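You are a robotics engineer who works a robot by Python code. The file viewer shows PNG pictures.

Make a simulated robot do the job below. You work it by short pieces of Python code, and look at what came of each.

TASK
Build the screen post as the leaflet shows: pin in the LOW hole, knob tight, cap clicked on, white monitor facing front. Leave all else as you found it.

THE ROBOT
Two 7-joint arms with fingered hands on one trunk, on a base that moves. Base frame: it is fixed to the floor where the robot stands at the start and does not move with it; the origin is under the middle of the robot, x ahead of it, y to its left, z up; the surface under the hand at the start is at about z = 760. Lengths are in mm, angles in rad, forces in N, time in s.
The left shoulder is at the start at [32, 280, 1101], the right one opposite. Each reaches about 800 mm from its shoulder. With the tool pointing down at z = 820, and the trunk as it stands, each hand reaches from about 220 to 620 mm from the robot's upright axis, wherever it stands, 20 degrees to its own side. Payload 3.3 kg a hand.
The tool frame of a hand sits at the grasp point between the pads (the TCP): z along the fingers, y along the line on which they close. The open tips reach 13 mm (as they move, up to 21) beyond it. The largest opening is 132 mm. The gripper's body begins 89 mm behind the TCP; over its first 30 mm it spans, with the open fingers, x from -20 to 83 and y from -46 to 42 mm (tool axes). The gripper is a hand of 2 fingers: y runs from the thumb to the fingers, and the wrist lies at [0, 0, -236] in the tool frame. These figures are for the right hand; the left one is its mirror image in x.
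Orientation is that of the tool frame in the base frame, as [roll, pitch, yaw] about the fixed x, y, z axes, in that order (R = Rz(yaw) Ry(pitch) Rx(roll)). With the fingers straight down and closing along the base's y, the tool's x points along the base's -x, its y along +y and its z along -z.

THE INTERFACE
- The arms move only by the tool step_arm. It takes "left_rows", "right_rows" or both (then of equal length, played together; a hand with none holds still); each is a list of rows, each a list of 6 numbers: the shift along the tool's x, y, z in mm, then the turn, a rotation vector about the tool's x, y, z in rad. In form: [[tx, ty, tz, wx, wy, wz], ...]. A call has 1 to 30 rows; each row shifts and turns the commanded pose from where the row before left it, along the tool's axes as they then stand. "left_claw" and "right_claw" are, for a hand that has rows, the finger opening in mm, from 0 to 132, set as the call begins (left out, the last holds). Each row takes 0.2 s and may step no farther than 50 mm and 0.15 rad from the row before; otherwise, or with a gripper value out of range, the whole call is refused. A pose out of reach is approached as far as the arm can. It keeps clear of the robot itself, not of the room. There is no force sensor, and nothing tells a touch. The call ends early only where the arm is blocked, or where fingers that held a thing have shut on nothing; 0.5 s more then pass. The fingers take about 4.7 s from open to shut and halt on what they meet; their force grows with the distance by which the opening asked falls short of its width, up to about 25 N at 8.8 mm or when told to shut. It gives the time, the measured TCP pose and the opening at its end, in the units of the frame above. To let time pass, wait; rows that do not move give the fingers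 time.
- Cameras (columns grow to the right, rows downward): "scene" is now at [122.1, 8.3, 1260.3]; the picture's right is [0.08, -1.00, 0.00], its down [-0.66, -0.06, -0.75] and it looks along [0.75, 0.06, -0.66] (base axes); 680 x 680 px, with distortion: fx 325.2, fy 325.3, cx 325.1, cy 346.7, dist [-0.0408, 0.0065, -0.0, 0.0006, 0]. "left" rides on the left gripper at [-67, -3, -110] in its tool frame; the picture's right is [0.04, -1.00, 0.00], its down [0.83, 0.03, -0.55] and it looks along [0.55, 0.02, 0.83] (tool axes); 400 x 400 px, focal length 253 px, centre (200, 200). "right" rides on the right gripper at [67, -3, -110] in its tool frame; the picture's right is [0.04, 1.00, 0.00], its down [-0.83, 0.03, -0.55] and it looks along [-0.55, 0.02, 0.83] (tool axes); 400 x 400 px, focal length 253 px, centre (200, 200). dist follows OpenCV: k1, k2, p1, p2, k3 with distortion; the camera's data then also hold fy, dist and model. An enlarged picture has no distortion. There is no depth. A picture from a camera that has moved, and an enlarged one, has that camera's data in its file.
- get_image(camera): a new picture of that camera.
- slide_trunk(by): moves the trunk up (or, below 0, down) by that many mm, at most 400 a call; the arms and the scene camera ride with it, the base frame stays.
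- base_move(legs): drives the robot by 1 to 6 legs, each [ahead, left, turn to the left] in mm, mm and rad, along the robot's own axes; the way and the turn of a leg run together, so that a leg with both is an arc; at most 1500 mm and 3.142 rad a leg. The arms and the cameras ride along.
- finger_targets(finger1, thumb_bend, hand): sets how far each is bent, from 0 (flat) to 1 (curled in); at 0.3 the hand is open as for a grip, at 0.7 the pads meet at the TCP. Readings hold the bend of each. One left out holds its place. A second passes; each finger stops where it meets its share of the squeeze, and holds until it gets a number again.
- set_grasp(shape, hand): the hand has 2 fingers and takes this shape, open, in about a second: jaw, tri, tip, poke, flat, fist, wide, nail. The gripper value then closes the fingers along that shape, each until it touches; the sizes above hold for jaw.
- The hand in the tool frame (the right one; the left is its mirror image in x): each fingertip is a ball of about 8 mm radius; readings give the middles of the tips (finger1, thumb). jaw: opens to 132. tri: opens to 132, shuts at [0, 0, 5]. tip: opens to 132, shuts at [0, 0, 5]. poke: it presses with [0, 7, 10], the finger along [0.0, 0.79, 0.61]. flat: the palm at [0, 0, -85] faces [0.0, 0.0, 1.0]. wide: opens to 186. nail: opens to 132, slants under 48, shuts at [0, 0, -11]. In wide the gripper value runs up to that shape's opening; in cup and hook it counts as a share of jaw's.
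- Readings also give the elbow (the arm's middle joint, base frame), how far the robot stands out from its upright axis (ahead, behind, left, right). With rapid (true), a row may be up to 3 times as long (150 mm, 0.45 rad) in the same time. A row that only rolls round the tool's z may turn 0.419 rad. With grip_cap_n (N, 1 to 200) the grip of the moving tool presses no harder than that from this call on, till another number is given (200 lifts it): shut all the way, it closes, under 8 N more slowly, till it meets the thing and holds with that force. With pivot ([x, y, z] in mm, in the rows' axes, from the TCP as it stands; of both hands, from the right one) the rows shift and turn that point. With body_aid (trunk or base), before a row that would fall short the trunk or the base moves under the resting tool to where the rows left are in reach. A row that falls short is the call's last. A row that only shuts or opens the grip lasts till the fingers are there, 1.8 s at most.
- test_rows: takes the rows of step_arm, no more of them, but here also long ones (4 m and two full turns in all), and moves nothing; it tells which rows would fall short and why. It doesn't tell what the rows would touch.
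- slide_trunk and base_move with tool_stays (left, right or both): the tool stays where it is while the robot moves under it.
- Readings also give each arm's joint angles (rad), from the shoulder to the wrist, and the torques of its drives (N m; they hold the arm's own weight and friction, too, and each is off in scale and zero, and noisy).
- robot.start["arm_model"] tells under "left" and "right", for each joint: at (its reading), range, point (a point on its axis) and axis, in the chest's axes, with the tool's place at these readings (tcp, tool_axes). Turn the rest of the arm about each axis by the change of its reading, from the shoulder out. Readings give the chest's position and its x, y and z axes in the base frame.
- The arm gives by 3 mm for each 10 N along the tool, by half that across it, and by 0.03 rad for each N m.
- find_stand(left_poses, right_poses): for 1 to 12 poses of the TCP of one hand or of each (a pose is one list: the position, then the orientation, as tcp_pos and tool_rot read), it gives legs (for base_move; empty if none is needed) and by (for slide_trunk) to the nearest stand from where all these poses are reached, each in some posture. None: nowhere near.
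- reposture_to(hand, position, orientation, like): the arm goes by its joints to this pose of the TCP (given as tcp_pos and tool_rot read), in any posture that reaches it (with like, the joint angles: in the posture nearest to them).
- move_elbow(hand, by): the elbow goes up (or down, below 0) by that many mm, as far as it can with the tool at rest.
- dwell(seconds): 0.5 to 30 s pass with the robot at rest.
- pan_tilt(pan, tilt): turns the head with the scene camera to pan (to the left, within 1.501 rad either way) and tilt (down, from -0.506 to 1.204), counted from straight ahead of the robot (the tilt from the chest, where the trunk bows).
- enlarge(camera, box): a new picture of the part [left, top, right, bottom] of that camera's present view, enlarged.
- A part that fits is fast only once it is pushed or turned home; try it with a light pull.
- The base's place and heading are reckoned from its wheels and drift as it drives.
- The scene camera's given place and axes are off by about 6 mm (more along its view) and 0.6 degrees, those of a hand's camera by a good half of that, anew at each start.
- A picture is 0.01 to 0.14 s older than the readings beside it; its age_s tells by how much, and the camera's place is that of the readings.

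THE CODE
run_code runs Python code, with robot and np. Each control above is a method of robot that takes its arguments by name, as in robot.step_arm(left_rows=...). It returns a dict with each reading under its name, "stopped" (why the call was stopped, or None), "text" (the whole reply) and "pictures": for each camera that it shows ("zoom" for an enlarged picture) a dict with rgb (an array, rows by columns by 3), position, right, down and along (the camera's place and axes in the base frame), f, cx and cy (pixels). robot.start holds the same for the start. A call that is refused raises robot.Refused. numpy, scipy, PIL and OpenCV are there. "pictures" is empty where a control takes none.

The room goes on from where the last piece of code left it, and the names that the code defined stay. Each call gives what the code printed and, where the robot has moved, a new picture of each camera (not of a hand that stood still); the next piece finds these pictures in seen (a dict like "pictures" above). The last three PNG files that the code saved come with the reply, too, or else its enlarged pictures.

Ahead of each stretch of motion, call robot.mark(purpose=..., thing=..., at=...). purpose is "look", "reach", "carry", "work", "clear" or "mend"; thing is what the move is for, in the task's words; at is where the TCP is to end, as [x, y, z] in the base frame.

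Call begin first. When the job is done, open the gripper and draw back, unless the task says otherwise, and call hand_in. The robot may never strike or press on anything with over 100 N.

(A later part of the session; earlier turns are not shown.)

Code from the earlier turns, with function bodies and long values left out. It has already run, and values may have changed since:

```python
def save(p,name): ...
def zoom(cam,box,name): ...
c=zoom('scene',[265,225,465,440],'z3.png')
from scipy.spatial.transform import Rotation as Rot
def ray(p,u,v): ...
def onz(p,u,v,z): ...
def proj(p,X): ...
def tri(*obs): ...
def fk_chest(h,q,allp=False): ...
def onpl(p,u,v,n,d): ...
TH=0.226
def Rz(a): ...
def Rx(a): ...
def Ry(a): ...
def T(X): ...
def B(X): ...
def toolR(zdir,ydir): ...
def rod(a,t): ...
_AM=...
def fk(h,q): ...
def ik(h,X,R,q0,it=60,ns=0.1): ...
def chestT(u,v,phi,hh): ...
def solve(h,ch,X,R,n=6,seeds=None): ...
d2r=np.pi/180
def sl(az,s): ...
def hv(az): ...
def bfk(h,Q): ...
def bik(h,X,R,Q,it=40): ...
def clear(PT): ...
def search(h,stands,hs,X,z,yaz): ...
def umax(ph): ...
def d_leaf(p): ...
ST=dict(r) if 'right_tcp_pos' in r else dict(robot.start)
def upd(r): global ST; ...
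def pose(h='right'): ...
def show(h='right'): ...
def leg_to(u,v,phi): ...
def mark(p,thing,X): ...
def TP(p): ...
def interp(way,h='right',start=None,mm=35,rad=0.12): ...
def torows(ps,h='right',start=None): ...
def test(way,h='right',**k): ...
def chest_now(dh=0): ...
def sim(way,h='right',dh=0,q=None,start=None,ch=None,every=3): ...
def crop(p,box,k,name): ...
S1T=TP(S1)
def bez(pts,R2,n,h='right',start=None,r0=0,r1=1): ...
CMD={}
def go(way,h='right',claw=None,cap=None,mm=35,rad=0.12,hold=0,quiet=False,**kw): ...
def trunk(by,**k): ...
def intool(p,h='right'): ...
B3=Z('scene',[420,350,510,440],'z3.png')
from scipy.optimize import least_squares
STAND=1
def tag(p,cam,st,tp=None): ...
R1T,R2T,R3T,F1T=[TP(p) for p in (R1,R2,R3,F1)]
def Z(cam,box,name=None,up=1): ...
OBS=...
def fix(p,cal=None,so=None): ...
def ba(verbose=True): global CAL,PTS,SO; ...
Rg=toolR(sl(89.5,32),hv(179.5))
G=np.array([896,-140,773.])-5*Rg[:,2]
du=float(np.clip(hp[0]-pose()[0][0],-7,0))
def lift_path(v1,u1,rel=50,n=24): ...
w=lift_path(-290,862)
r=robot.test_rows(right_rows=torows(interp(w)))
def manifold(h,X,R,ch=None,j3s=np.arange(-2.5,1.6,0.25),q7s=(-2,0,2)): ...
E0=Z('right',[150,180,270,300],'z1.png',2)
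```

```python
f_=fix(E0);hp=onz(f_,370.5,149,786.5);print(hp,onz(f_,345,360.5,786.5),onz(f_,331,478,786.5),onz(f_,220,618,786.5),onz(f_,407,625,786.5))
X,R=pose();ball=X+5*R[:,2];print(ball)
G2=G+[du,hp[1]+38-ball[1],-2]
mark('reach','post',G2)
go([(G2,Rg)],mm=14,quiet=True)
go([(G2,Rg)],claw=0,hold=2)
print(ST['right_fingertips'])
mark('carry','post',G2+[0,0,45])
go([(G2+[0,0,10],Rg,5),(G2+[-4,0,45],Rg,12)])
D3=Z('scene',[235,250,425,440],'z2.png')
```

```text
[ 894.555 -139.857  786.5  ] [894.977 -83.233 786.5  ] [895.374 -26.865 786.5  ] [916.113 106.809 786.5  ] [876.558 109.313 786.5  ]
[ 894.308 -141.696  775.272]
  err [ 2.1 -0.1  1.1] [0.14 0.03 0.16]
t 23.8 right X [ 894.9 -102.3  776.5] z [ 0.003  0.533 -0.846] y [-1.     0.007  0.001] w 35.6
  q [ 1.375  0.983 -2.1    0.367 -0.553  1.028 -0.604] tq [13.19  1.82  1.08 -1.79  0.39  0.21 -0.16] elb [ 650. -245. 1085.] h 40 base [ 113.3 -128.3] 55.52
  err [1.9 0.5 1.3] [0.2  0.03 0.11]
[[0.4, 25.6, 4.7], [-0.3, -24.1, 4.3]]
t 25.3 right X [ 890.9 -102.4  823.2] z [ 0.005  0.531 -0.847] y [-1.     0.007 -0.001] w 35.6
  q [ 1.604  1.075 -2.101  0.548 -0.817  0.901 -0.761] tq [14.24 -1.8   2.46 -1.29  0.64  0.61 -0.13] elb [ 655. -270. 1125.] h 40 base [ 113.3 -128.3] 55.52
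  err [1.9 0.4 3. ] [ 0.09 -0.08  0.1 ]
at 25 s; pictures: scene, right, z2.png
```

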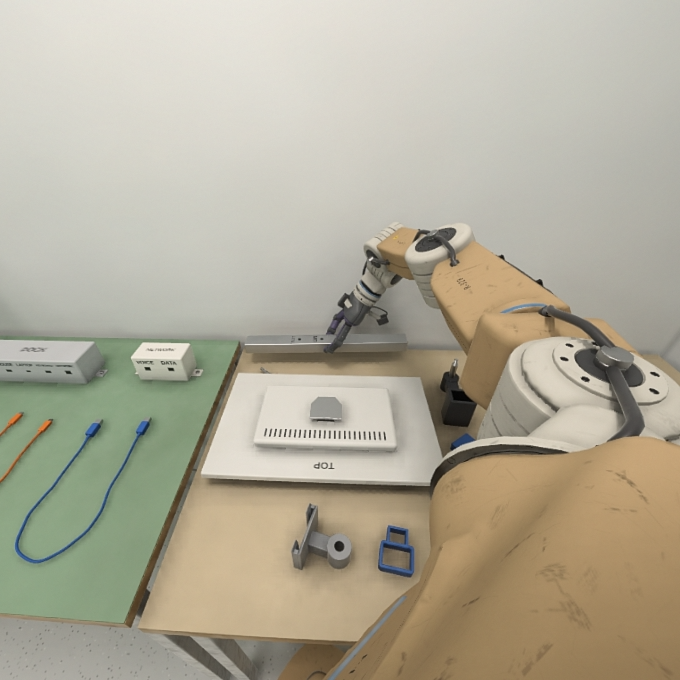

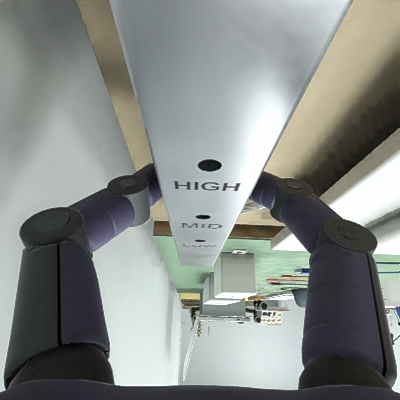

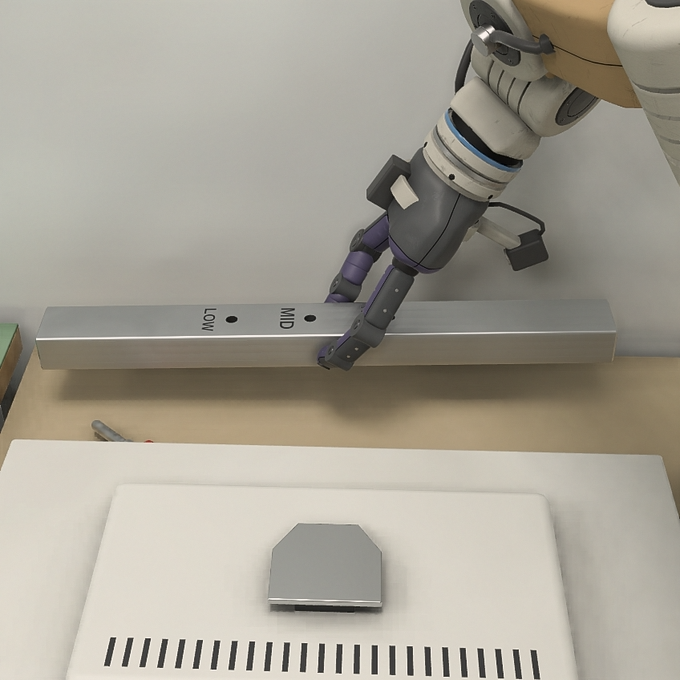

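```python
ZT=756.5
f_=fix(F1T)
print('foot FL',onz(f_,322,535,ZT),'BL',onz(f_,106,392,ZT),'sockFL',onz(f_,354,410,ZT+8),'sockBL',onz(f_,274,360,ZT+8),onz(f_,336,263,ZT+58),onz(f_,254,212,ZT+58))
cT=fix(tag(TP(c),'scene',0));bl=onz(cT,238,671,ZT);print('leaf',bl,onz(cT,598,381,ZT),onpl(cT,44,187,[0,1,0],bl[1]))
f_=fix(B3);print('arm sleeve',onz(f_,180,556,ZT),onz(f_,358,575,ZT),'boss',onz(f_,208,278,ZT),'cap',onz(fix(R1T),129,122,ZT+18),'knob',onz(fix(S1T),274,414,780))
def d_leaf(p):
    a=np.array([360,757.]);b=np.array([515,1030.]);q=p[...,[0,2]]
    t=np.clip((q-a)@(b-a)/((b-a)@(b-a)),0,1);d=np.linalg.norm(q-a-t[...,None]*(b-a),axis=-1)
    dv=np.maximum(0,np.maximum(p[...,1]+360,-790-p[...,1]));return np.hypot(d,dv)
pu,pv=780,-545
tasks=[('pput',(pu,pv,1030),sl(0,56),90),('pputL',(pu,pv,970),sl(0,56),90),('clipP',(425,-212,765),sl(-10,30),80),('clipT',(pu,pv,1190),sl(0,30),90),('clipL',(pu,pv,830),sl(0,30),90),('pinP',(812,25,767),sl(48,30),138),('pin',(pu-40,pv,900),sl(0,30),90),('armP',(710,-365,800),sl(185,20),95),('armT',(pu-25,pv,1220),sl(0,20),90),('capP',(625,-375,767),sl(0,0),45),('cap',(pu,pv,1190),sl(0,0),90),('headP',(432,-100,780),sl(0,0),0),('knobP',(470,-312,780),sl(-90,15),0),('knob',(pu-85,pv,1000),sl(0,0),90),('mon',(pu-165,pv,1130),sl(0,0),0)]
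print(' '*22,' '.join('%9s'%t[0] for t in tasks))
for h,stands in (('right',[(umax(p*d2r),v,p*d2r) for p in (10,20,30,40) for v in (-150,-225,-300,-375)]),('left',[(umax(p*d2r),v,p*d2r) for p in (-35,-45,-55) for v in (-300,-375,-450,-550)])):
    res=[search(h,stands,[0,100,200,290,370],*t[1:]) for t in tasks]
    for i,st in enumerate(stands):
        print('%5s %4d %5d %4d :'%(h,st[0],st[1],round(st[2]/d2r)),' '.join('%5.2f/%3d'%(r[0][i],r[1][i]) for r in res))
```

```text
foot FL [ 719.986 -487.179  756.5  ] BL [ 827.034 -488.882  756.5  ] sockFL [ 754.704 -527.406  764.5  ] sockBL [ 794.162 -528.183  764.5  ] [ 754.635 -527.031  814.5  ] [ 795.45  -528.913  814.5  ]
leaf [ 360.161 -360.289  756.5  ] [ 342.648 -786.347  756.5  ] [ 504.9   -360.289 1028.254]
arm sleeve [ 684.926 -353.567  756.5  ] [ 678.551 -402.839  756.5  ] boss [ 800.297 -395.503  756.5  ] cap [ 619.311 -374.375  774.5  ] knob [ 469.574 -308.146  780.   ]
                            pput     pputL     clipP     clipT     clipL      pinP       pin      armP      armT      capP       cap     headP     knobP      knob       mon
right  135  -150   10 :  0.94/290  0.45/  0  0.54/290  0.39/370  0.48/200 -1.00/  0  0.75/290 -1.00/  0  0.35/370  0.34/200 -1.00/  0  0.17/200  0.42/290  0.52/370  0.16/370
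right  135  -225   10 :  0.94/370  0.45/100  0.41/200  0.46/370  0.46/200 -1.00/  0  0.75/290 -1.00/  0  0.31/370  0.31/200 -1.00/  0 -1.00/  0  0.27/290  0.50/370  0.19/370
right  135  -300   10 :  0.94/370  0.45/100  0.15/100  0.41/370  0.58/100 -1.00/  0  0.75/290 -1.00/  0  0.30/370  0.25/  0  0.17/290 -1.00/  0  0.19/200  0.52/370  0.22/370
right  135  -375   10 :  0.94/290  0.45/100 -1.00/  0  0.38/370  0.60/200 -1.00/  0  0.75/290 -1.00/  0  0.29/370 -0.24/100 -1.00/  0 -1.00/  0  0.00/100  0.46/370  0.24/370
right  121  -150   20 :  0.94/370  0.45/  0  0.54/290  0.33/370  0.53/200 -1.00/  0  0.75/290 -0.29/  0  0.21/370  0.36/200  0.31/370  0.34/290  0.47/290  0.49/370  0.06/370
right  121  -225   20 :  0.94/370  0.45/100  0.39/290  0.37/370  0.52/200 -1.00/  0  0.75/290 -0.36/  0  0.21/370  0.31/200  0.27/370  0.12/200  0.36/290  0.44/370  0.12/370
right  121  -300   20 :  0.94/370  0.45/100  0.27/200  0.33/370  0.58/290 -1.00/  0  0.75/290 -1.00/  0  0.22/370  0.28/200  0.26/370 -1.00/  0  0.21/290  0.45/370  0.18/370
right  121  -375   20 :  0.94/370  0.45/200  0.06/100  0.31/370  0.64/200 -1.00/  0  0.75/290 -1.00/  0  0.24/370  0.24/  0  0.28/370 -1.00/  0  0.10/200  0.48/370  0.22/370
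right  114  -150   30 :  0.94/370  0.45/  0  0.54/290  0.55/290  0.66/200  0.17/  0  0.75/200  0.12/100  0.02/370  0.57/290  0.26/370  0.50/290  0.47/290  0.38/370  0.59/370
right  114  -225   30 :  0.94/370  0.45/200  0.52/290  0.29/370  0.71/290 -1.00/  0  0.75/200  0.08/100  0.04/370  0.58/290  0.07/370  0.32/  0  0.46/290  0.44/370  0.00/370
right  114  -300   30 :  0.93/370  0.45/200  0.35/200  0.24/370  0.73/290 -1.00/  0  0.75/290  0.17/100  0.10/370  0.37/290  0.16/370  0.10/  0  0.31/290  0.42/370  0.07/370
right  114  -375   30 :  0.94/370  0.45/200  0.12/200  0.23/370  0.75/290 -1.00/  0  0.75/290 -1.00/  0  0.15/370  0.27/100  0.17/370 -1.00/  0  0.25/  0  0.39/370  0.16/370
right  114  -150   40 :  0.74/370  0.45/370  0.54/290  0.51/370  0.79/200  0.53/100  0.75/290  0.35/200  0.48/370  0.58/290  0.02/370  0.56/290  0.47/370  0.67/290  0.47/370
right  114  -225   40 :  0.81/370  0.45/200  0.54/290  0.60/370  0.85/200  0.20/  0  0.75/290  0.35/200  0.53/370  0.58/290 -1.00/  0  0.47/290  0.47/370  0.55/200  0.48/370
right  114  -300   40 :  0.83/370  0.45/370  0.39/290  0.55/370  0.88/200 -1.00/  0  0.75/290  0.17/200 -1.00/  0  0.56/290  0.02/370  0.32/  0  0.32/200  0.42/370  0.40/370
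right  114  -375   40 :  0.82/370  0.44/370  0.28/200  0.12/370  0.87/290 -1.00/  0  0.75/290  0.18/100 -1.00/  0  0.53/290  0.08/370  0.04/  0  0.31/200  0.38/370  0.02/370
 left  114  -300  -35 :  0.32/100  0.29/100  0.54/290 -1.00/  0 -1.00/  0  0.56/100  0.01/  0  0.17/  0 -1.00/  0  0.50/200 -1.00/  0  0.93/370  0.47/290 -1.00/  0  0.10/290
 left  114  -375  -35 :  0.58/200  0.45/200  0.54/290  0.44/370  0.02/100  0.56/100  0.44/200  0.27/100  0.38/370  0.42/200 -1.00/  0  0.93/370  0.47/200  0.31/200  0.23/290
 left  114  -450  -35 :  0.70/370  0.45/290  0.54/290  0.30/370  0.53/200  0.56/100  0.63/290  0.20/100  0.14/370  0.57/290 -1.00/  0  0.93/370  0.47/200  0.43/370  0.25/370
 left  114  -550  -35 :  0.77/370  0.45/290  0.54/370  0.21/370  0.62/200  0.56/  0  0.75/370  0.17/200  0.18/370  0.58/290  0.20/370  0.93/290  0.47/290  0.37/370  0.24/370
 left  114  -300  -45 :  0.57/200  0.45/200  0.54/290  0.47/370  0.06/100  0.56/100  0.45/200  0.25/100  0.39/370  0.53/200 -1.00/  0  0.93/370  0.47/200  0.32/200  0.26/370
 left  114  -375  -45 :  0.70/370  0.45/290  0.54/370  0.26/370  0.50/200  0.56/  0  0.65/290  0.39/200  0.07/370  0.57/290  0.17/290  0.93/370  0.47/370  0.46/370  0.24/370
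 left  114  -450  -45 :  0.72/370  0.45/290  0.54/370  0.16/370  0.61/200  0.56/100  0.68/370  0.35/200  0.16/370  0.58/290  0.19/370  0.93/370  0.47/290  0.39/370  0.24/370
 left  114  -550  -45 :  0.67/370  0.45/290  0.54/370  0.13/370  0.92/290  0.56/  0  0.75/370  0.34/200  0.10/370  0.58/290  0.14/370  0.75/290  0.47/290  0.34/370  0.19/370
 left  114  -300  -55 :  0.70/370  0.45/290  0.54/370  0.25/370  0.45/200  0.56/200  0.54/290  0.37/200  0.07/370  0.58/290 -1.00/  0  0.93/370  0.47/370  0.41/370  0.23/370
 left  114  -375  -55 :  0.64/370  0.45/290  0.54/370  0.13/370  0.57/200  0.56/200  0.60/370  0.45/200  0.12/370  0.58/290  0.17/370  0.90/370  0.47/370  0.38/370  0.25/290
 left  114  -450  -55 :  0.63/370  0.45/290  0.54/370  0.10/370  0.88/290  0.56/  0  0.75/370  0.45/200  0.08/370  0.58/290  0.12/370  0.79/370  0.47/290  0.32/370  0.22/370
 left  114  -550  -55 :  0.63/370  0.45/290  0.44/370  0.04/370  0.92/290  0.33/100  0.75/370  0.52/  0 -1.00/  0  0.58/290  0.03/370  0.59/290  0.47/370  0.34/370  0.09/370
at 25 s; pictures: none, as the robot has not moved
```

```python
mark('carry','post',(pu,pv,1040))
trunk(260);show()
Rput=toolR(sl(-1,56),hv(-91))
Rend=Rz(43.5*d2r)@Rput
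for via in ([(740,-100,1100),(700,0,1120)],[(700,-110,1100),(660,-30,1120)]):
    w=bez(via+[(750,130,1130)],Rend,26,r0=0.1)
    q=sim(w)
    r=robot.test_rows(right_rows=torows(interp(w)));print(r['text'])
```

```text
t 29.0 right X [ 891.1 -102.1 1082.3] z [ 0.004  0.531 -0.847] y [-1.     0.007 -0.001] w 35.6
  q [ 1.548  1.038 -2.164  0.504 -0.731  0.956 -0.686] tq [15.29 -0.7   2.05 -1.3   0.66  0.47 -0.13] elb [ 652. -270. 1383.] h 301 base [ 113.3 -128.3] 55.52
0 [ 882. -102. 1083.] [ 1.54  1.06 -2.03  0.53 -0.87  0.86 -0.8 ] e0.0 elb [ 654. -270. 1383.] clr 306
3 [ 846.  -98. 1088.] [ 1.44  1.27 -1.61  0.96 -1.03  0.48 -0.82] e0.0 elb [ 648. -331. 1385.] clr 300
6 [ 806.  -87. 1094.] [ 1.38  1.41 -1.47  1.42 -1.03  0.16 -0.85] e0.0 elb [ 637. -368. 1389.] clr 300
9 [ 788.  -77. 1098.] [ 1.33  1.42 -1.4   1.6  -1.05  0.01 -0.9 ] e0.0 elb [ 635. -373. 1388.] clr 299
12 [ 771.  -65. 1102.] [ 1.32  1.41 -1.37  1.74 -1.08 -0.14 -0.94] e0.0 elb [ 636. -371. 1388.] clr 299
15 [ 757.  -51. 1105.] [ 1.34  1.38 -1.38  1.86 -1.12 -0.28 -1.  ] e0.0 elb [ 640. -361. 1386.] clr 299
18 [ 745.  -34. 1109.] [ 1.39  1.32 -1.44  1.94 -1.15 -0.41 -1.05] e0.0 elb [ 644. -345. 1386.] clr 300
21 [ 737.  -15. 1113.] [ 1.45  1.25 -1.52  1.99 -1.17 -0.53 -1.12] e0.0 elb [ 649. -324. 1388.] clr 303
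24 [ 732.    5. 1116.] [ 1.5   1.17 -1.61  2.02 -1.18 -0.64 -1.2 ] e0.0 elb [ 653. -301. 1390.] clr 307
27 [ 730.   27. 1119.] [ 1.52  1.1  -1.65  2.01 -1.17 -0.73 -1.33] e0.0 elb [ 654. -280. 1390.] clr 309
30 [ 730.   48. 1122.] [ 1.49  1.04 -1.65  1.99 -1.14 -0.82 -1.49] e0.0 elb [ 654. -264. 1385.] clr 309
33 [ 737.   89. 1126.] [ 1.41  0.99 -1.61  1.91 -0.95 -0.94 -1.96] e0.0 elb [ 652. -248. 1370.] clr 302
36 [ 747.  122. 1129.] [ 1.43  0.95 -1.72  1.83 -0.66 -0.94 -2.38] e0.0 elb [ 651. -239. 1369.] clr 303
37 [ 750.  130. 1130.] [ 1.46  0.94 -1.79  1.8  -0.58 -0.93 -2.46] e0.0 elb [ 651. -235. 1374.] clr 307
Traceback (most recent call last):
  File "code30", line 9, in <module>
    r=robot.test_rows(right_rows=torows(interp(w)));print(r['text'])
Refused: the rows must be a list of 1 to 30 entries
at 29 s; pictures: scene, right, left
```

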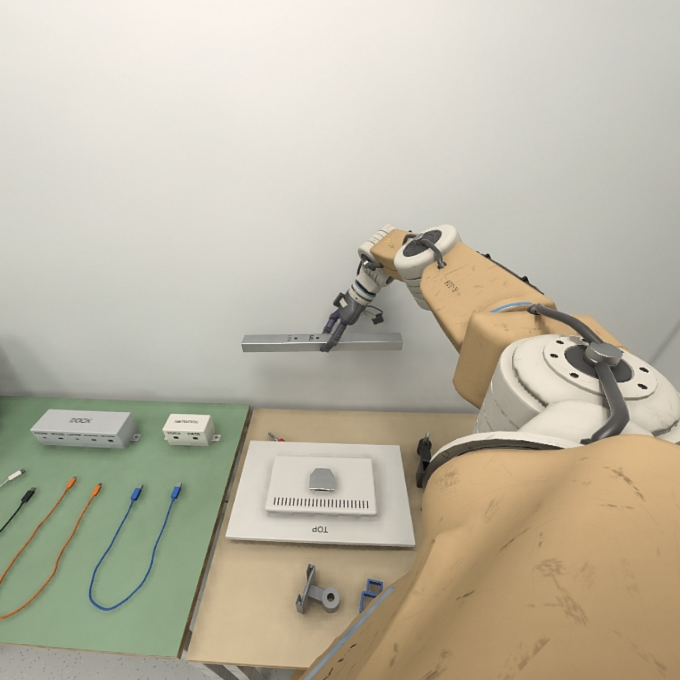

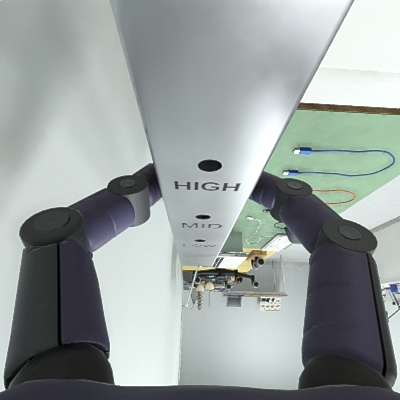

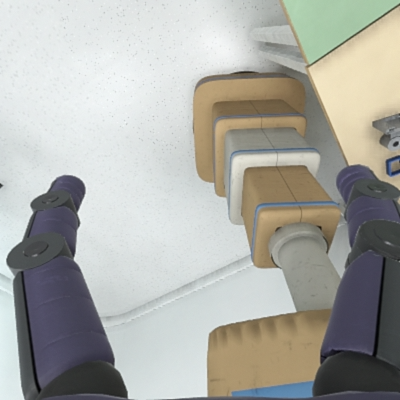

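```python
def tst(w,h='right'):
    ps=interp(w,h);k=int(np.ceil(len(ps)/29));ps=ps[k-1::k]+([ps[-1]] if len(ps)%k else [])
    t=robot.test_rows(**{h+'_rows':torows(ps,h)})['text'].split('\n')[0];print(t);return 'every row' in t
def bez(pts,R2,n,h='right',start=None,r0=0,r1=1,ease=0.5):
    X,R=start or CMD.get(h) or pose(h);P=np.array([X]+[np.array(p,float) for p in pts]);rv=Rot.from_matrix(R.T@R2).as_rotvec()
    while True:
        out=[]
        for i in range(1,n+1):
            t=i/n;t=(1-ease)*t+ease*(3*t*t-2*t**3);Q=P.copy()
            while len(Q)>1:Q=Q[:-1]*(1-t)+Q[1:]*t
            out.append((Q[0],R@Rot.from_rotvec(rv*np.clip((t-r0)/(r1-r0),0,1)).as_matrix(),49))
        rw=np.array(torows([o[:2] for o in out],h,(X,R)))
        if np.linalg.norm(rw[:,:3],axis=1).max()<48.5 and np.linalg.norm(rw[:,3:],axis=1).max()<0.119:return out
        n+=1
M1=Z('scene',[220,400,440,620])
w=bez([(740,-100,1100),(700,0,1120),(750,130,1130)],Rend,26,r0=0.1,ease=0.3)
ax=Rg.T@np.array([0,-1,0.02])
ends=np.array([[X+5*R[:,2]+R@ax*194,X+5*R[:,2]-R@ax*206] for X,R,_ in w])
print(len(w),ends[...,0].max(),ends[...,2].min())
if tst(w) and ends[...,0].max()<930 and ends[...,2].min()>880:
    go(w)
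```

```text
28 879.9210981965491 920.5533991386877
every row is in reach
t 35.7 right X [ 748.1  129.  1128.4] z [ 0.614  0.556 -0.56 ] y [ 0.671 -0.742 -0.001] w 35.5
  q [ 1.705  0.873 -2.133  1.827 -0.541 -0.888 -2.265] tq [16.95 -2.73  5.16  0.26  0.92 -0.7  -0.13] elb [ 648. -217. 1416.] h 300 base [ 113.3 -128.3] 55.52
  err [-1.9 -1.  -1.6] [-0.02  0.09 -0.37]
at 36 s; pictures: scene, right, 077_zoom.png
```

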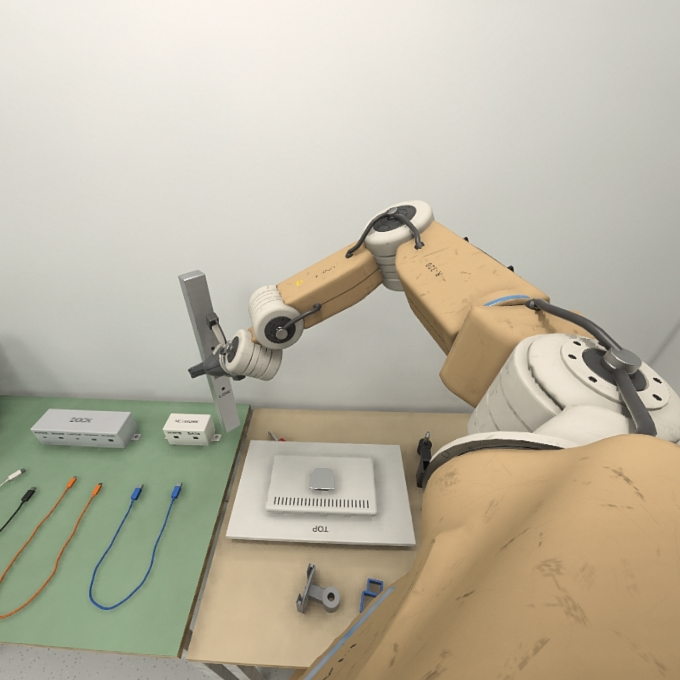

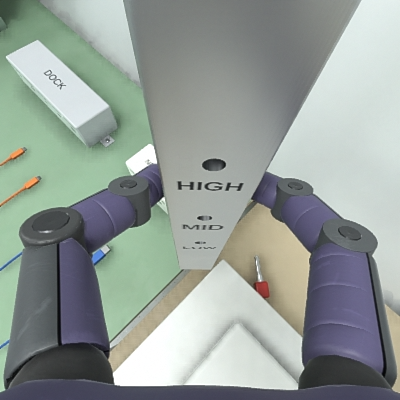

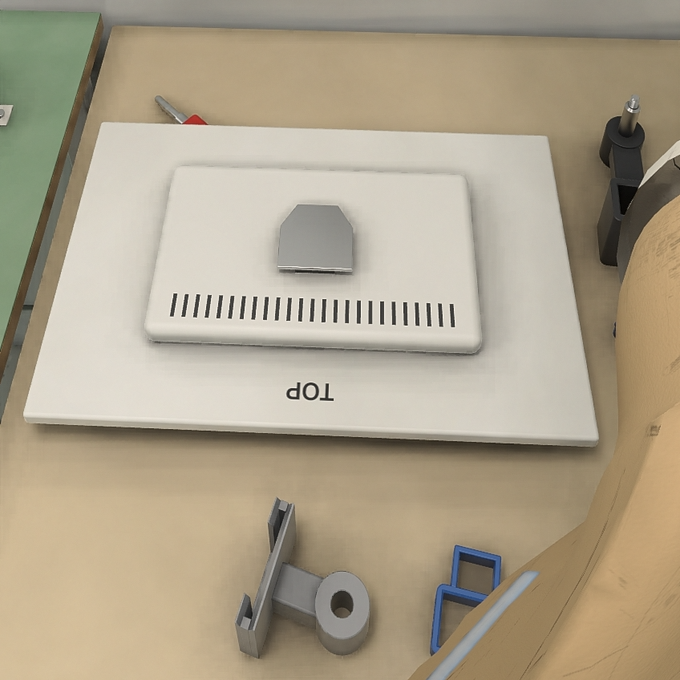

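```python
L1=Z('left',[230,110,400,280],'z1.png',2)
N1=Z('right',[180,220,320,360],'z2.png',2)
```

```text
at 36 s; pictures: z1.png, z2.png
```

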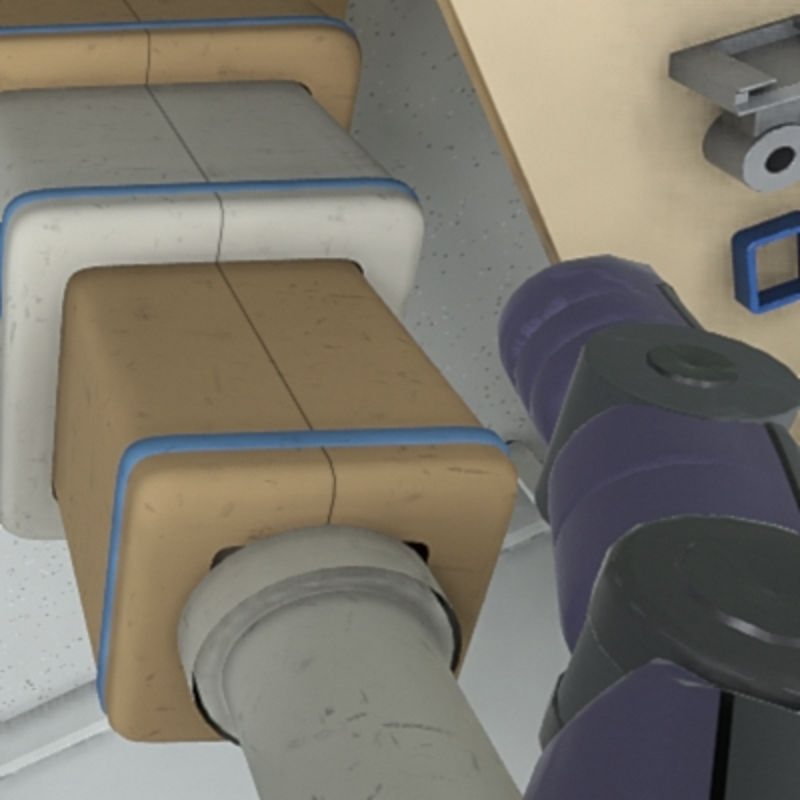

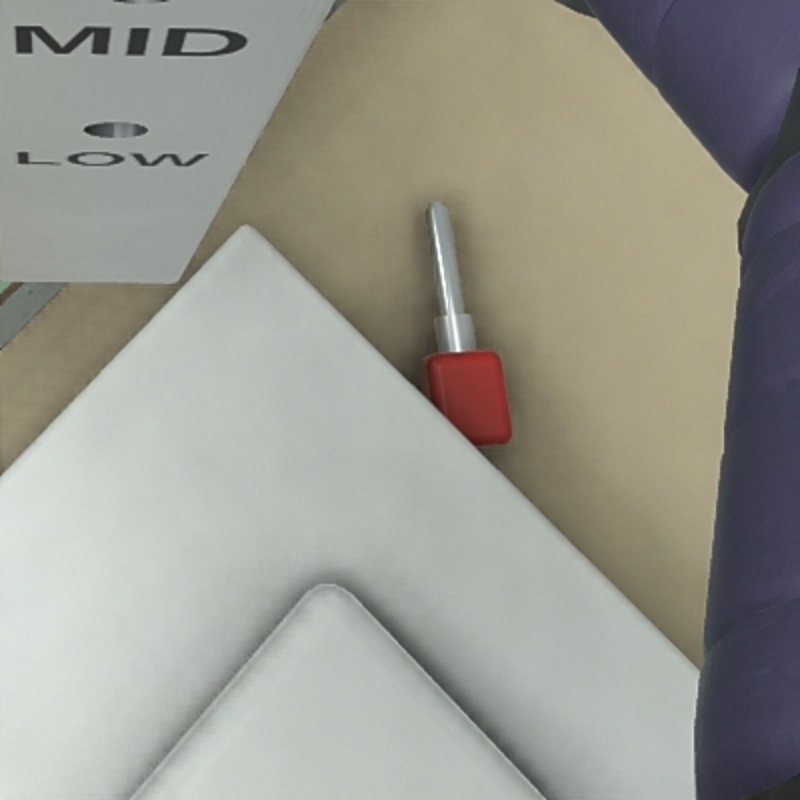

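```python
b=ST['robot x, y, heading'];bc=T([b[0],b[1],0]);ph=b[2]-TH;ny=Rz(ph)[:,1]
for uv,cs in (((143,24),[(350,32),(330,19)]),((214,187),[(413,192),(395,182),(10,200)]),((317,437),[(503,442),(130,452)])):
    X=onpl(L1,*uv,ny,ny@bc);print((X-bc)@Rz(ph),[(onz(L1,*c_,X[2]).round(),((onz(L1,*c_,X[2])-bc)@Rz(ph)).round()) for c_ in cs])
print('edge',onz(L1,450,0,ZT),onz(L1,558,258,ZT))
OBS['monBL']+=[(N1,246,224),(M1,102,122)];OBS['pintip']+=[(N1,437,212),(M1,159,100)];OBS['monBR'].append((M1,548,136));OBS['monTR'].append((M1,599,439))
OBS['headhole']+=[(M1,343,602),(L1,780,159)];OBS['clipa'].append((M1,455,545));OBS['clipb'].append((M1,501,555))
ba()
```

```text
[174.301  -0.    486.527] [(array([331., -81., 487.]), array([ 162., -153.,  487.])), (array([324., -64., 487.]), array([ 172., -137.,  487.]))]
[140.908  -0.    713.299] [(array([286., -86., 713.]), array([ 133., -119.,  713.])), (array([280., -73., 713.]), array([ 140., -107.,  713.])), (array([ 92.,  53., 713.]), array([138., 121., 713.]))]
[104.922   0.    923.038] [(array([241., -96., 923.]), array([ 99., -87., 923.])), (array([ 99.,   3., 923.]), array([100.,  86., 923.]))]
edge [335.594  29.224 756.5  ] [ 330.791 -146.991  756.5  ]
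rms 0.62 max 1.9
scene [0.47 0.03 0.32] [ 2.6 -1.6  7. ]
right [ 0.1  -0.27 -0.06] [-1.1  2.1 -0.2]
left [ 0.17 -0.19 -0.18] [-0.9 -1.3  1. ]
{0: array([ 1.142,  3.316, -0.017])}
low [895.9 -30.6 786. ]
mid [895.3 -86.1 786.1]
high [ 895.2 -141.5  786.3]
pend [876.8 104.3 785. ]
pintip [849.8  64.8 767.3]
monBL [795.5 106.2 800.3]
headhole [ 429.3 -122.7  794.4]
clipa [ 469.  -201.5  772.5]
clipb [ 463.6 -232.5  772.5]
monBR [ 785.6 -314.2  800.3]
monTR [ 526.2 -307.1  801.5]
screw [819.  214.7 781.6]
at 36 s; pictures: none, as the robot has not moved
```

```python
def drive(*tg):
    global STAND
    b=np.array(ST['robot x, y, heading'],float);legs=[]
    for u,v,phi in tg:
        P=B([u,v,0]);d=(Rz(-b[2])@(P-np.array([b[0],b[1],0])))[:2];w=phi*d2r+TH-b[2]
        if abs(w)>1e-4: d=(Rz(-w/2)[:2,:2]@d)*(w/2)/np.sin(w/2)
        legs.append([float(d[0]),float(d[1]),float(w)]);b=np.array([P[0],P[1],b[2]+w])
    r=upd(robot.base_move(legs=legs));CMD.clear();STAND+=1;return r
mark('carry','post',(pu-15,pv,1128))
drive((112,-210,33.5),(118,-290,12));show()
upd(robot.pan_tilt(pan=-0.5,tilt=0.75));
```

```text
t 38.8 right X [ 761.5 -530.  1128.8] z [ 0.828 -0.003 -0.561] y [-0.007 -1.    -0.004] w 35.7
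  q [ 1.705  0.874 -2.133  1.831 -0.541 -0.888 -2.265] tq [17.74 -2.55  5.44  0.37  0.82 -0.72 -0.13] elb [ 450. -715. 1412.] h 300 base [ 122.3 -285.6] 12.83
at 40 s; pictures: scene, right, left
```

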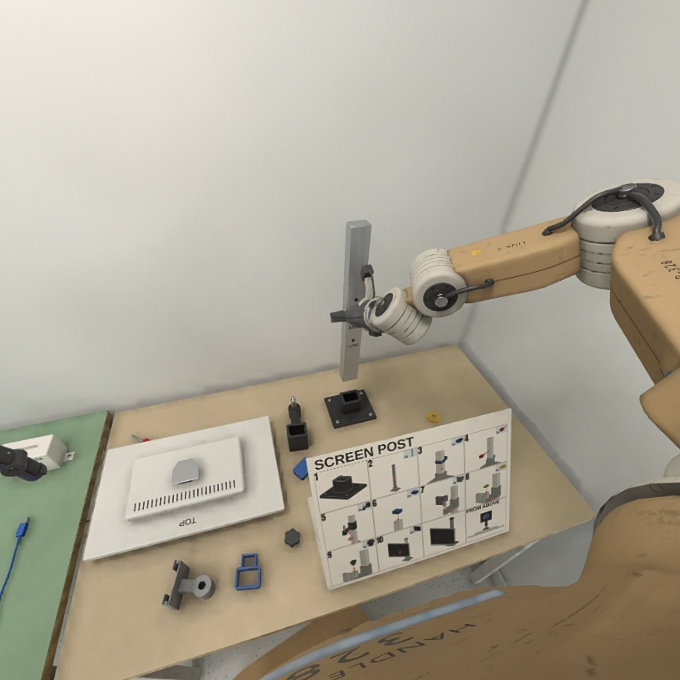

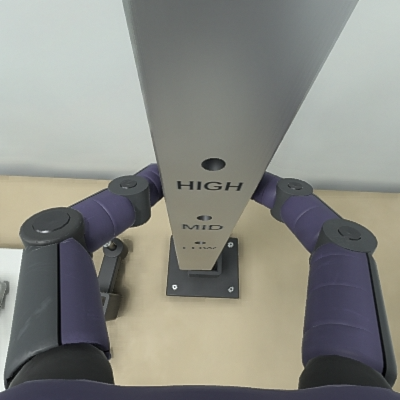

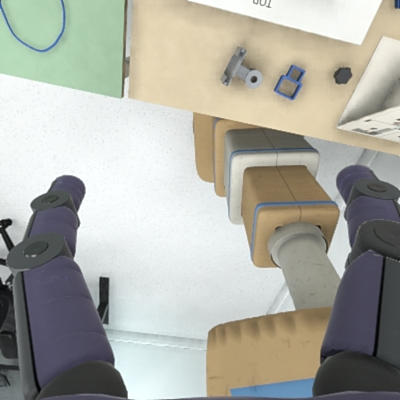

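```python
S4=tag(TP(seen['scene']),'scene',STAND)
G1=Z('scene',[305,335,400,430],'z1.png')
G2=Z('right',[155,210,250,305],'z2.png',2)
G3=Z('scene',[310,210,410,310],'z3.png')
```

```text
at 40 s; pictures: z1.png, z2.png, z3.png
```

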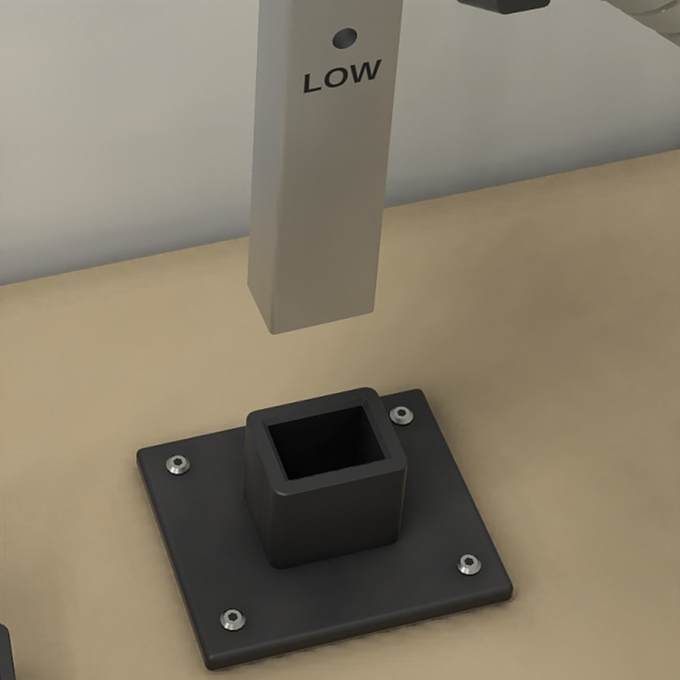

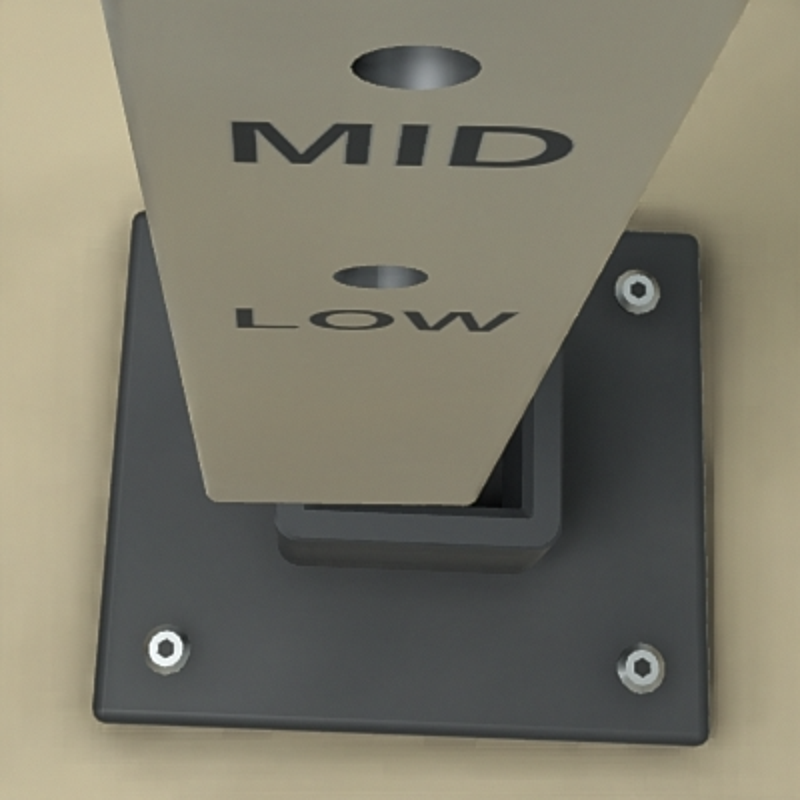

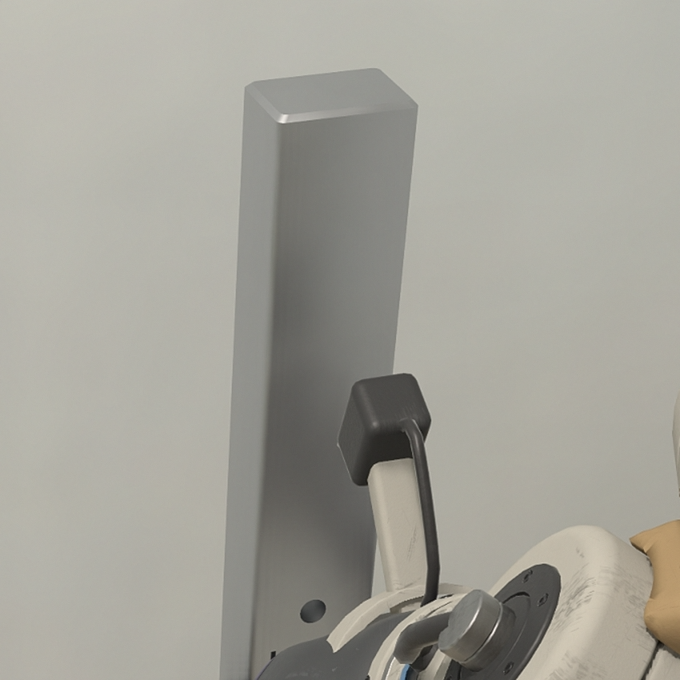

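```python
G4=Z('scene',[155,500,310,655],'z1.png')
G5=Z('left',[210,10,365,165],'z2.png',2)
G6=Z('scene',[250,385,350,485],'z3.png')
```

```text
at 40 s; pictures: z1.png, z2.png, z3.png
```

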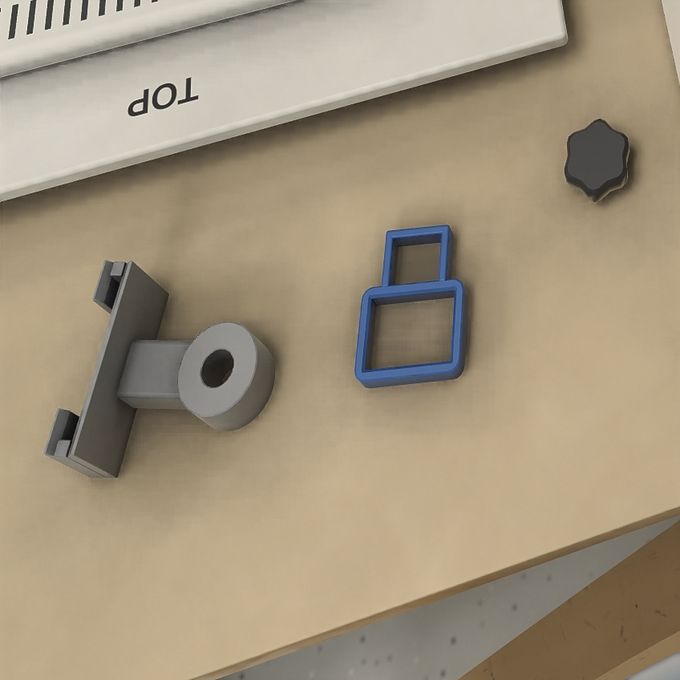

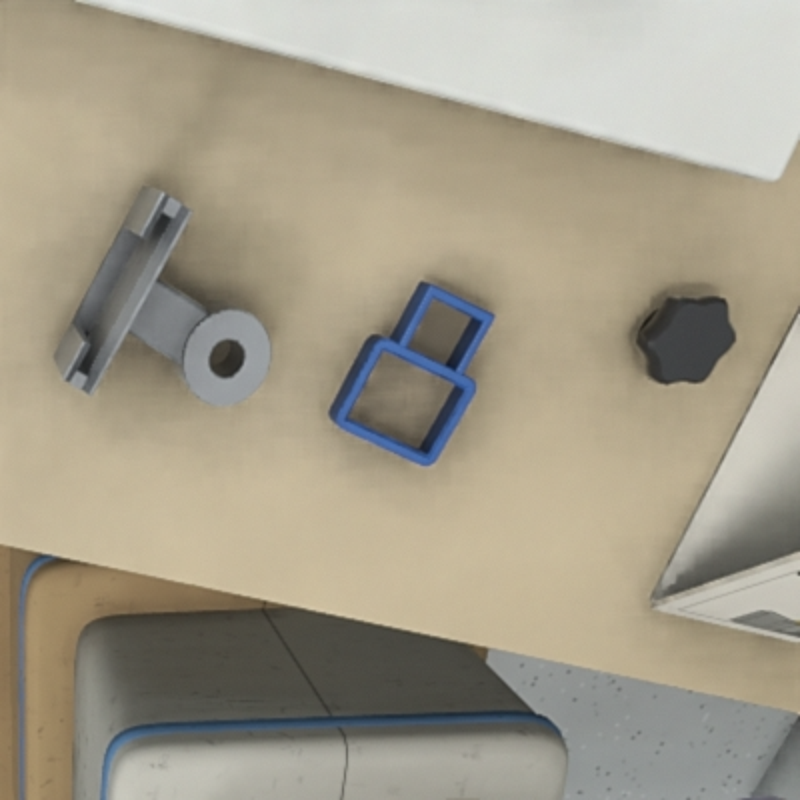

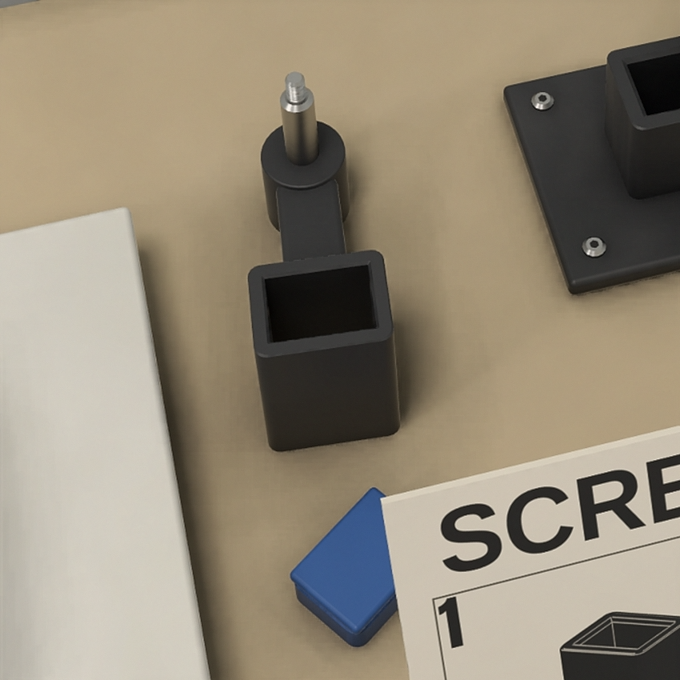

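```python
G0=tag(TP(seen['right']),'right',STAND)
OBS['sFL']=[(G1,232.5,617),(G2,166,649),(G6,594.5,243.5),(F1T,330,460)]
OBS['sFR']=[(G1,469,561.5),(G2,642,667)]
OBS['sBR']=[(G1,401.5,412.5),(G2,638,289)]
OBS['sBL']=[(G1,177.5,462),(G6,542.5,98),(F1T,168.5,354)]
OBS['low2']=[(G1,344.5,38),(G2,380,276)]
OBS['high2']=[(G3,313,611),(G0,214,164.5)]
OBS['pbl']=[(G1,271,335),(G2,207,500)]
OBS['pbr']=[(G1,375,312),(G2,477,505)]
OBS['headhole']+=[(G4,217,368),(G5,226,358)];OBS['clipa']+=[(G4,386,231),(G5,430,284)];OBS['clipb']+=[(G4,449,225),(G5,495,316)]
OBS['monTR']+=[(G4,567,35),(G5,779,180)];OBS['monBR'].append((G6,129,208))
OBS['knob']=[(G4,596,157),(G5,690,341)]
OBS['studtop']=[(G6,295,78),(B3,269,75),(R1T,167,356),(M1,634,100)]
ba()
def fitpose(model_obs,X0,R0,prior=None,planar=False):
    F={id(p):fix(p) for _,p,_,_ in model_obs}
    def res(x):
        X=X0+x[:3];R=Rot.from_rotvec(x[3:]).as_matrix()@R0;r=[]
        for m,p,u,v in model_obs:
            q=F[id(p)];Y=X+R@np.array(m,float);r+=list((proj(q,Y)-[u,v])*((Y-q['position'])@q['along'])/q['f'])
        if planar:r+=[x[3]*1e3,x[4]*1e3]
        if prior:r+=list(prior(X,R))
        return r
    o=least_squares(res,np.zeros(6),x_scale=[1,1,1,.01,.01,.01]);x=o.x;X=X0+x[:3];R=Rot.from_rotvec(x[3:]).as_matrix()@R0
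    print('fit',X.round(1),'rpy',Rot.from_matrix(R).as_euler('xyz',degrees=True).round(2),'res',np.round(o.fun,1));return X,R
# post frame: origin bottom centre, x=+u (back), y=left
mo=[((-15,0,135),G1,344.5,38),((-15,0,135),G2,380,276),((-15,0,190),G2,416,67),((-15,0,245),G3,313,611),((-15,0,245),G0,214,164.5),((-15,19.6,1),G1,271,335),((-15,19.6,1),G2,207,500),((-15,-19.6,1),G1,375,312),((-15,-19.6,1),G2,477,505),((14.7,19.7,1),G1,248,285),((-14.7,19.7,398),G3,281,123),((-14.7,-19.7,398),G3,418,105),((14.7,19.7,398),G3,245,88)]
Xp,Rp=fitpose(mo,np.array([765,-530,920.]),np.eye(3))
SC=(PTS['sFL']+PTS['sBR'])/2;d_=PTS['sFL']-PTS['sFR'];e_=PTS['sBR']-PTS['sFR']
print('socket',SC,(PTS['sFR']+PTS['sBL'])/2,np.arctan2(-d_[0],d_[1])/d2r,np.arctan2(e_[1],e_[0])/d2r)
print('inner FR',tri((fix(G1),392,459),(fix(G2),533,516)))
```

```text
rms 0.57 max 2.5
scene [ 0.47 -0.06  0.32] [ 3.7 -1.7  8.2]
right [ 0.1  -0.23 -0.13] [-1.1  2.5  0. ]
left [-0.01 -0.06 -0.47] [-2.  -0.4  0.3]
{0: array([-0.848,  3.501, -0.01 ]), 1: array([-2.485,  0.612,  0.006])}
low [893.5 -24.  786.3]
mid [893.2 -79.5 786.4]
high [ 893.5 -134.7  786.5]
pend [873.4 110.5 785.4]
pintip [846.7  70.6 767.8]
monBL [792.3 111.6 800.7]
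headhole [ 428.  -119.5  795.1]
clipa [ 468.2 -197.6  773.8]
clipb [ 462.4 -228.3  774.8]
monBR [ 784.7 -307.6  801.1]
monTR [ 527.  -303.4  801. ]
screw [814.7 220.1 782. ]
sFL [ 732.9 -493.1  772.1]
sFR [ 731.5 -593.1  772.4]
sBR [ 811.9 -594.3  772. ]
sBL [ 813.7 -494.7  771.2]
low2 [ 748.2 -529.4 1057.8]
high2 [ 751.4 -531.1 1167.2]
pbl [ 744.9 -507.9  923.8]
pbr [ 745.1 -547.5  923.4]
knob [ 469.4 -307.   784. ]
studtop [ 794.5 -382.8  846.7]
fit [ 759.5 -527.6  921.8] rpy [0.81 1.67 1.04] res [ 0.2  0.3  0.3 -0.1  0.3 -0.3  0.2 -0.   0.  -0.2  0.4  0.6  0.4  0.8 -0.2  0.5 -0.1  0.4 -1.1 -1.9 -0.2  0.4  0.4  0.9 -0.7 -0.7]
socket [ 772.357 -543.704  772.045] [ 772.554 -543.863  771.793] -0.8040232860437386 -0.9161530316818638
inner FR (array([ 756.219, -565.99 ,  818.234]), [0.2, 0.2])
at 40 s; pictures: none, as the robot has not moved
```

```python
ZT=758.
mo=[((m[0]-np.sign(m[0]),m[1],m[2]),p,u,v) for m,p,u,v in mo]
Xp,Rp=fitpose(mo,np.array([765,-530,920.]),np.eye(3),prior=lambda X,R:[2*(Rot.from_matrix(R).as_euler('xyz',degrees=True)[2]-0.2)])
def hold(Xo,Ro,h='right'):
    X,R=pose(h);return R.T@(Xo-X),R.T@Ro
def tcp_for(H,Xo,Ro):
    R=Ro@H[1].T;return np.array(Xo,float)-R@H[0],R
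HP=hold(Xp,Rp);SC=np.array([772.4,-543.8]);SY=-0.85*d2r
Xt,Rt=tcp_for(HP,[*SC,827],Rz(SY));print(Xt,Rt)
w=bez([Xt+[0,0,50],Xt],Rt,7,r1=0.7);sim(w)
if tst(w):
    mark('carry','post',Xt);go(w)
    G1b=Z('scene',[305,345,400,440],'z1.png')
    G2b=Z('right',[150,215,255,320],'z2.png',2)
```

```text
fit [ 758.6 -527.7  922.2] rpy [0.74 1.6  0.33] res [ 0.1  0.1  0.1 -0.1  0.1 -0.3  0.1 -0.1 -0.2 -0.2  0.2  0.1  0.3  0.4 -0.2  0.4 -0.1  0.5 -0.3 -1.1 -0.4  0.1  0.4  0.8  0.  -0.3  0.3]
[ 769.905 -541.646 1033.202] [[ 0.537 -0.027  0.843]
 [-0.006 -1.    -0.028]
 [ 0.844  0.01  -0.537]]
0 [ 763. -531. 1119.] [ 1.57  0.9  -1.99  1.79 -0.5  -0.91 -2.39] e0.0 elb [ 450. -722. 1388.] clr 166
3 [ 769. -539. 1073.] [ 1.44  0.87 -2.05  1.68 -0.23 -0.92 -2.55] e0.0 elb [ 451. -715. 1360.] clr 124
6 [ 770. -542. 1033.] [ 1.37  0.8  -2.14  1.56 -0.06 -0.9  -2.58] e0.0 elb [ 456. -700. 1341.] clr 86
every row is in reach
t 42.5 right X [ 769.9 -542.7 1033.7] z [ 0.843 -0.029 -0.538] y [-0.029 -1.     0.009] w 35.6
  q [ 1.445  0.782 -2.258  1.588 -0.058 -0.908 -2.494] tq [18.7  -0.49  4.37  0.17  1.11 -0.54 -0.2 ] elb [ 459. -692. 1357.] h 300 base [ 122.3 -285.4] 12.83
  err [-0.  -1.1  0.5] [ 0.    0.06 -0.11]
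at 43 s; pictures: scene, right, z1.png, z2.png
```

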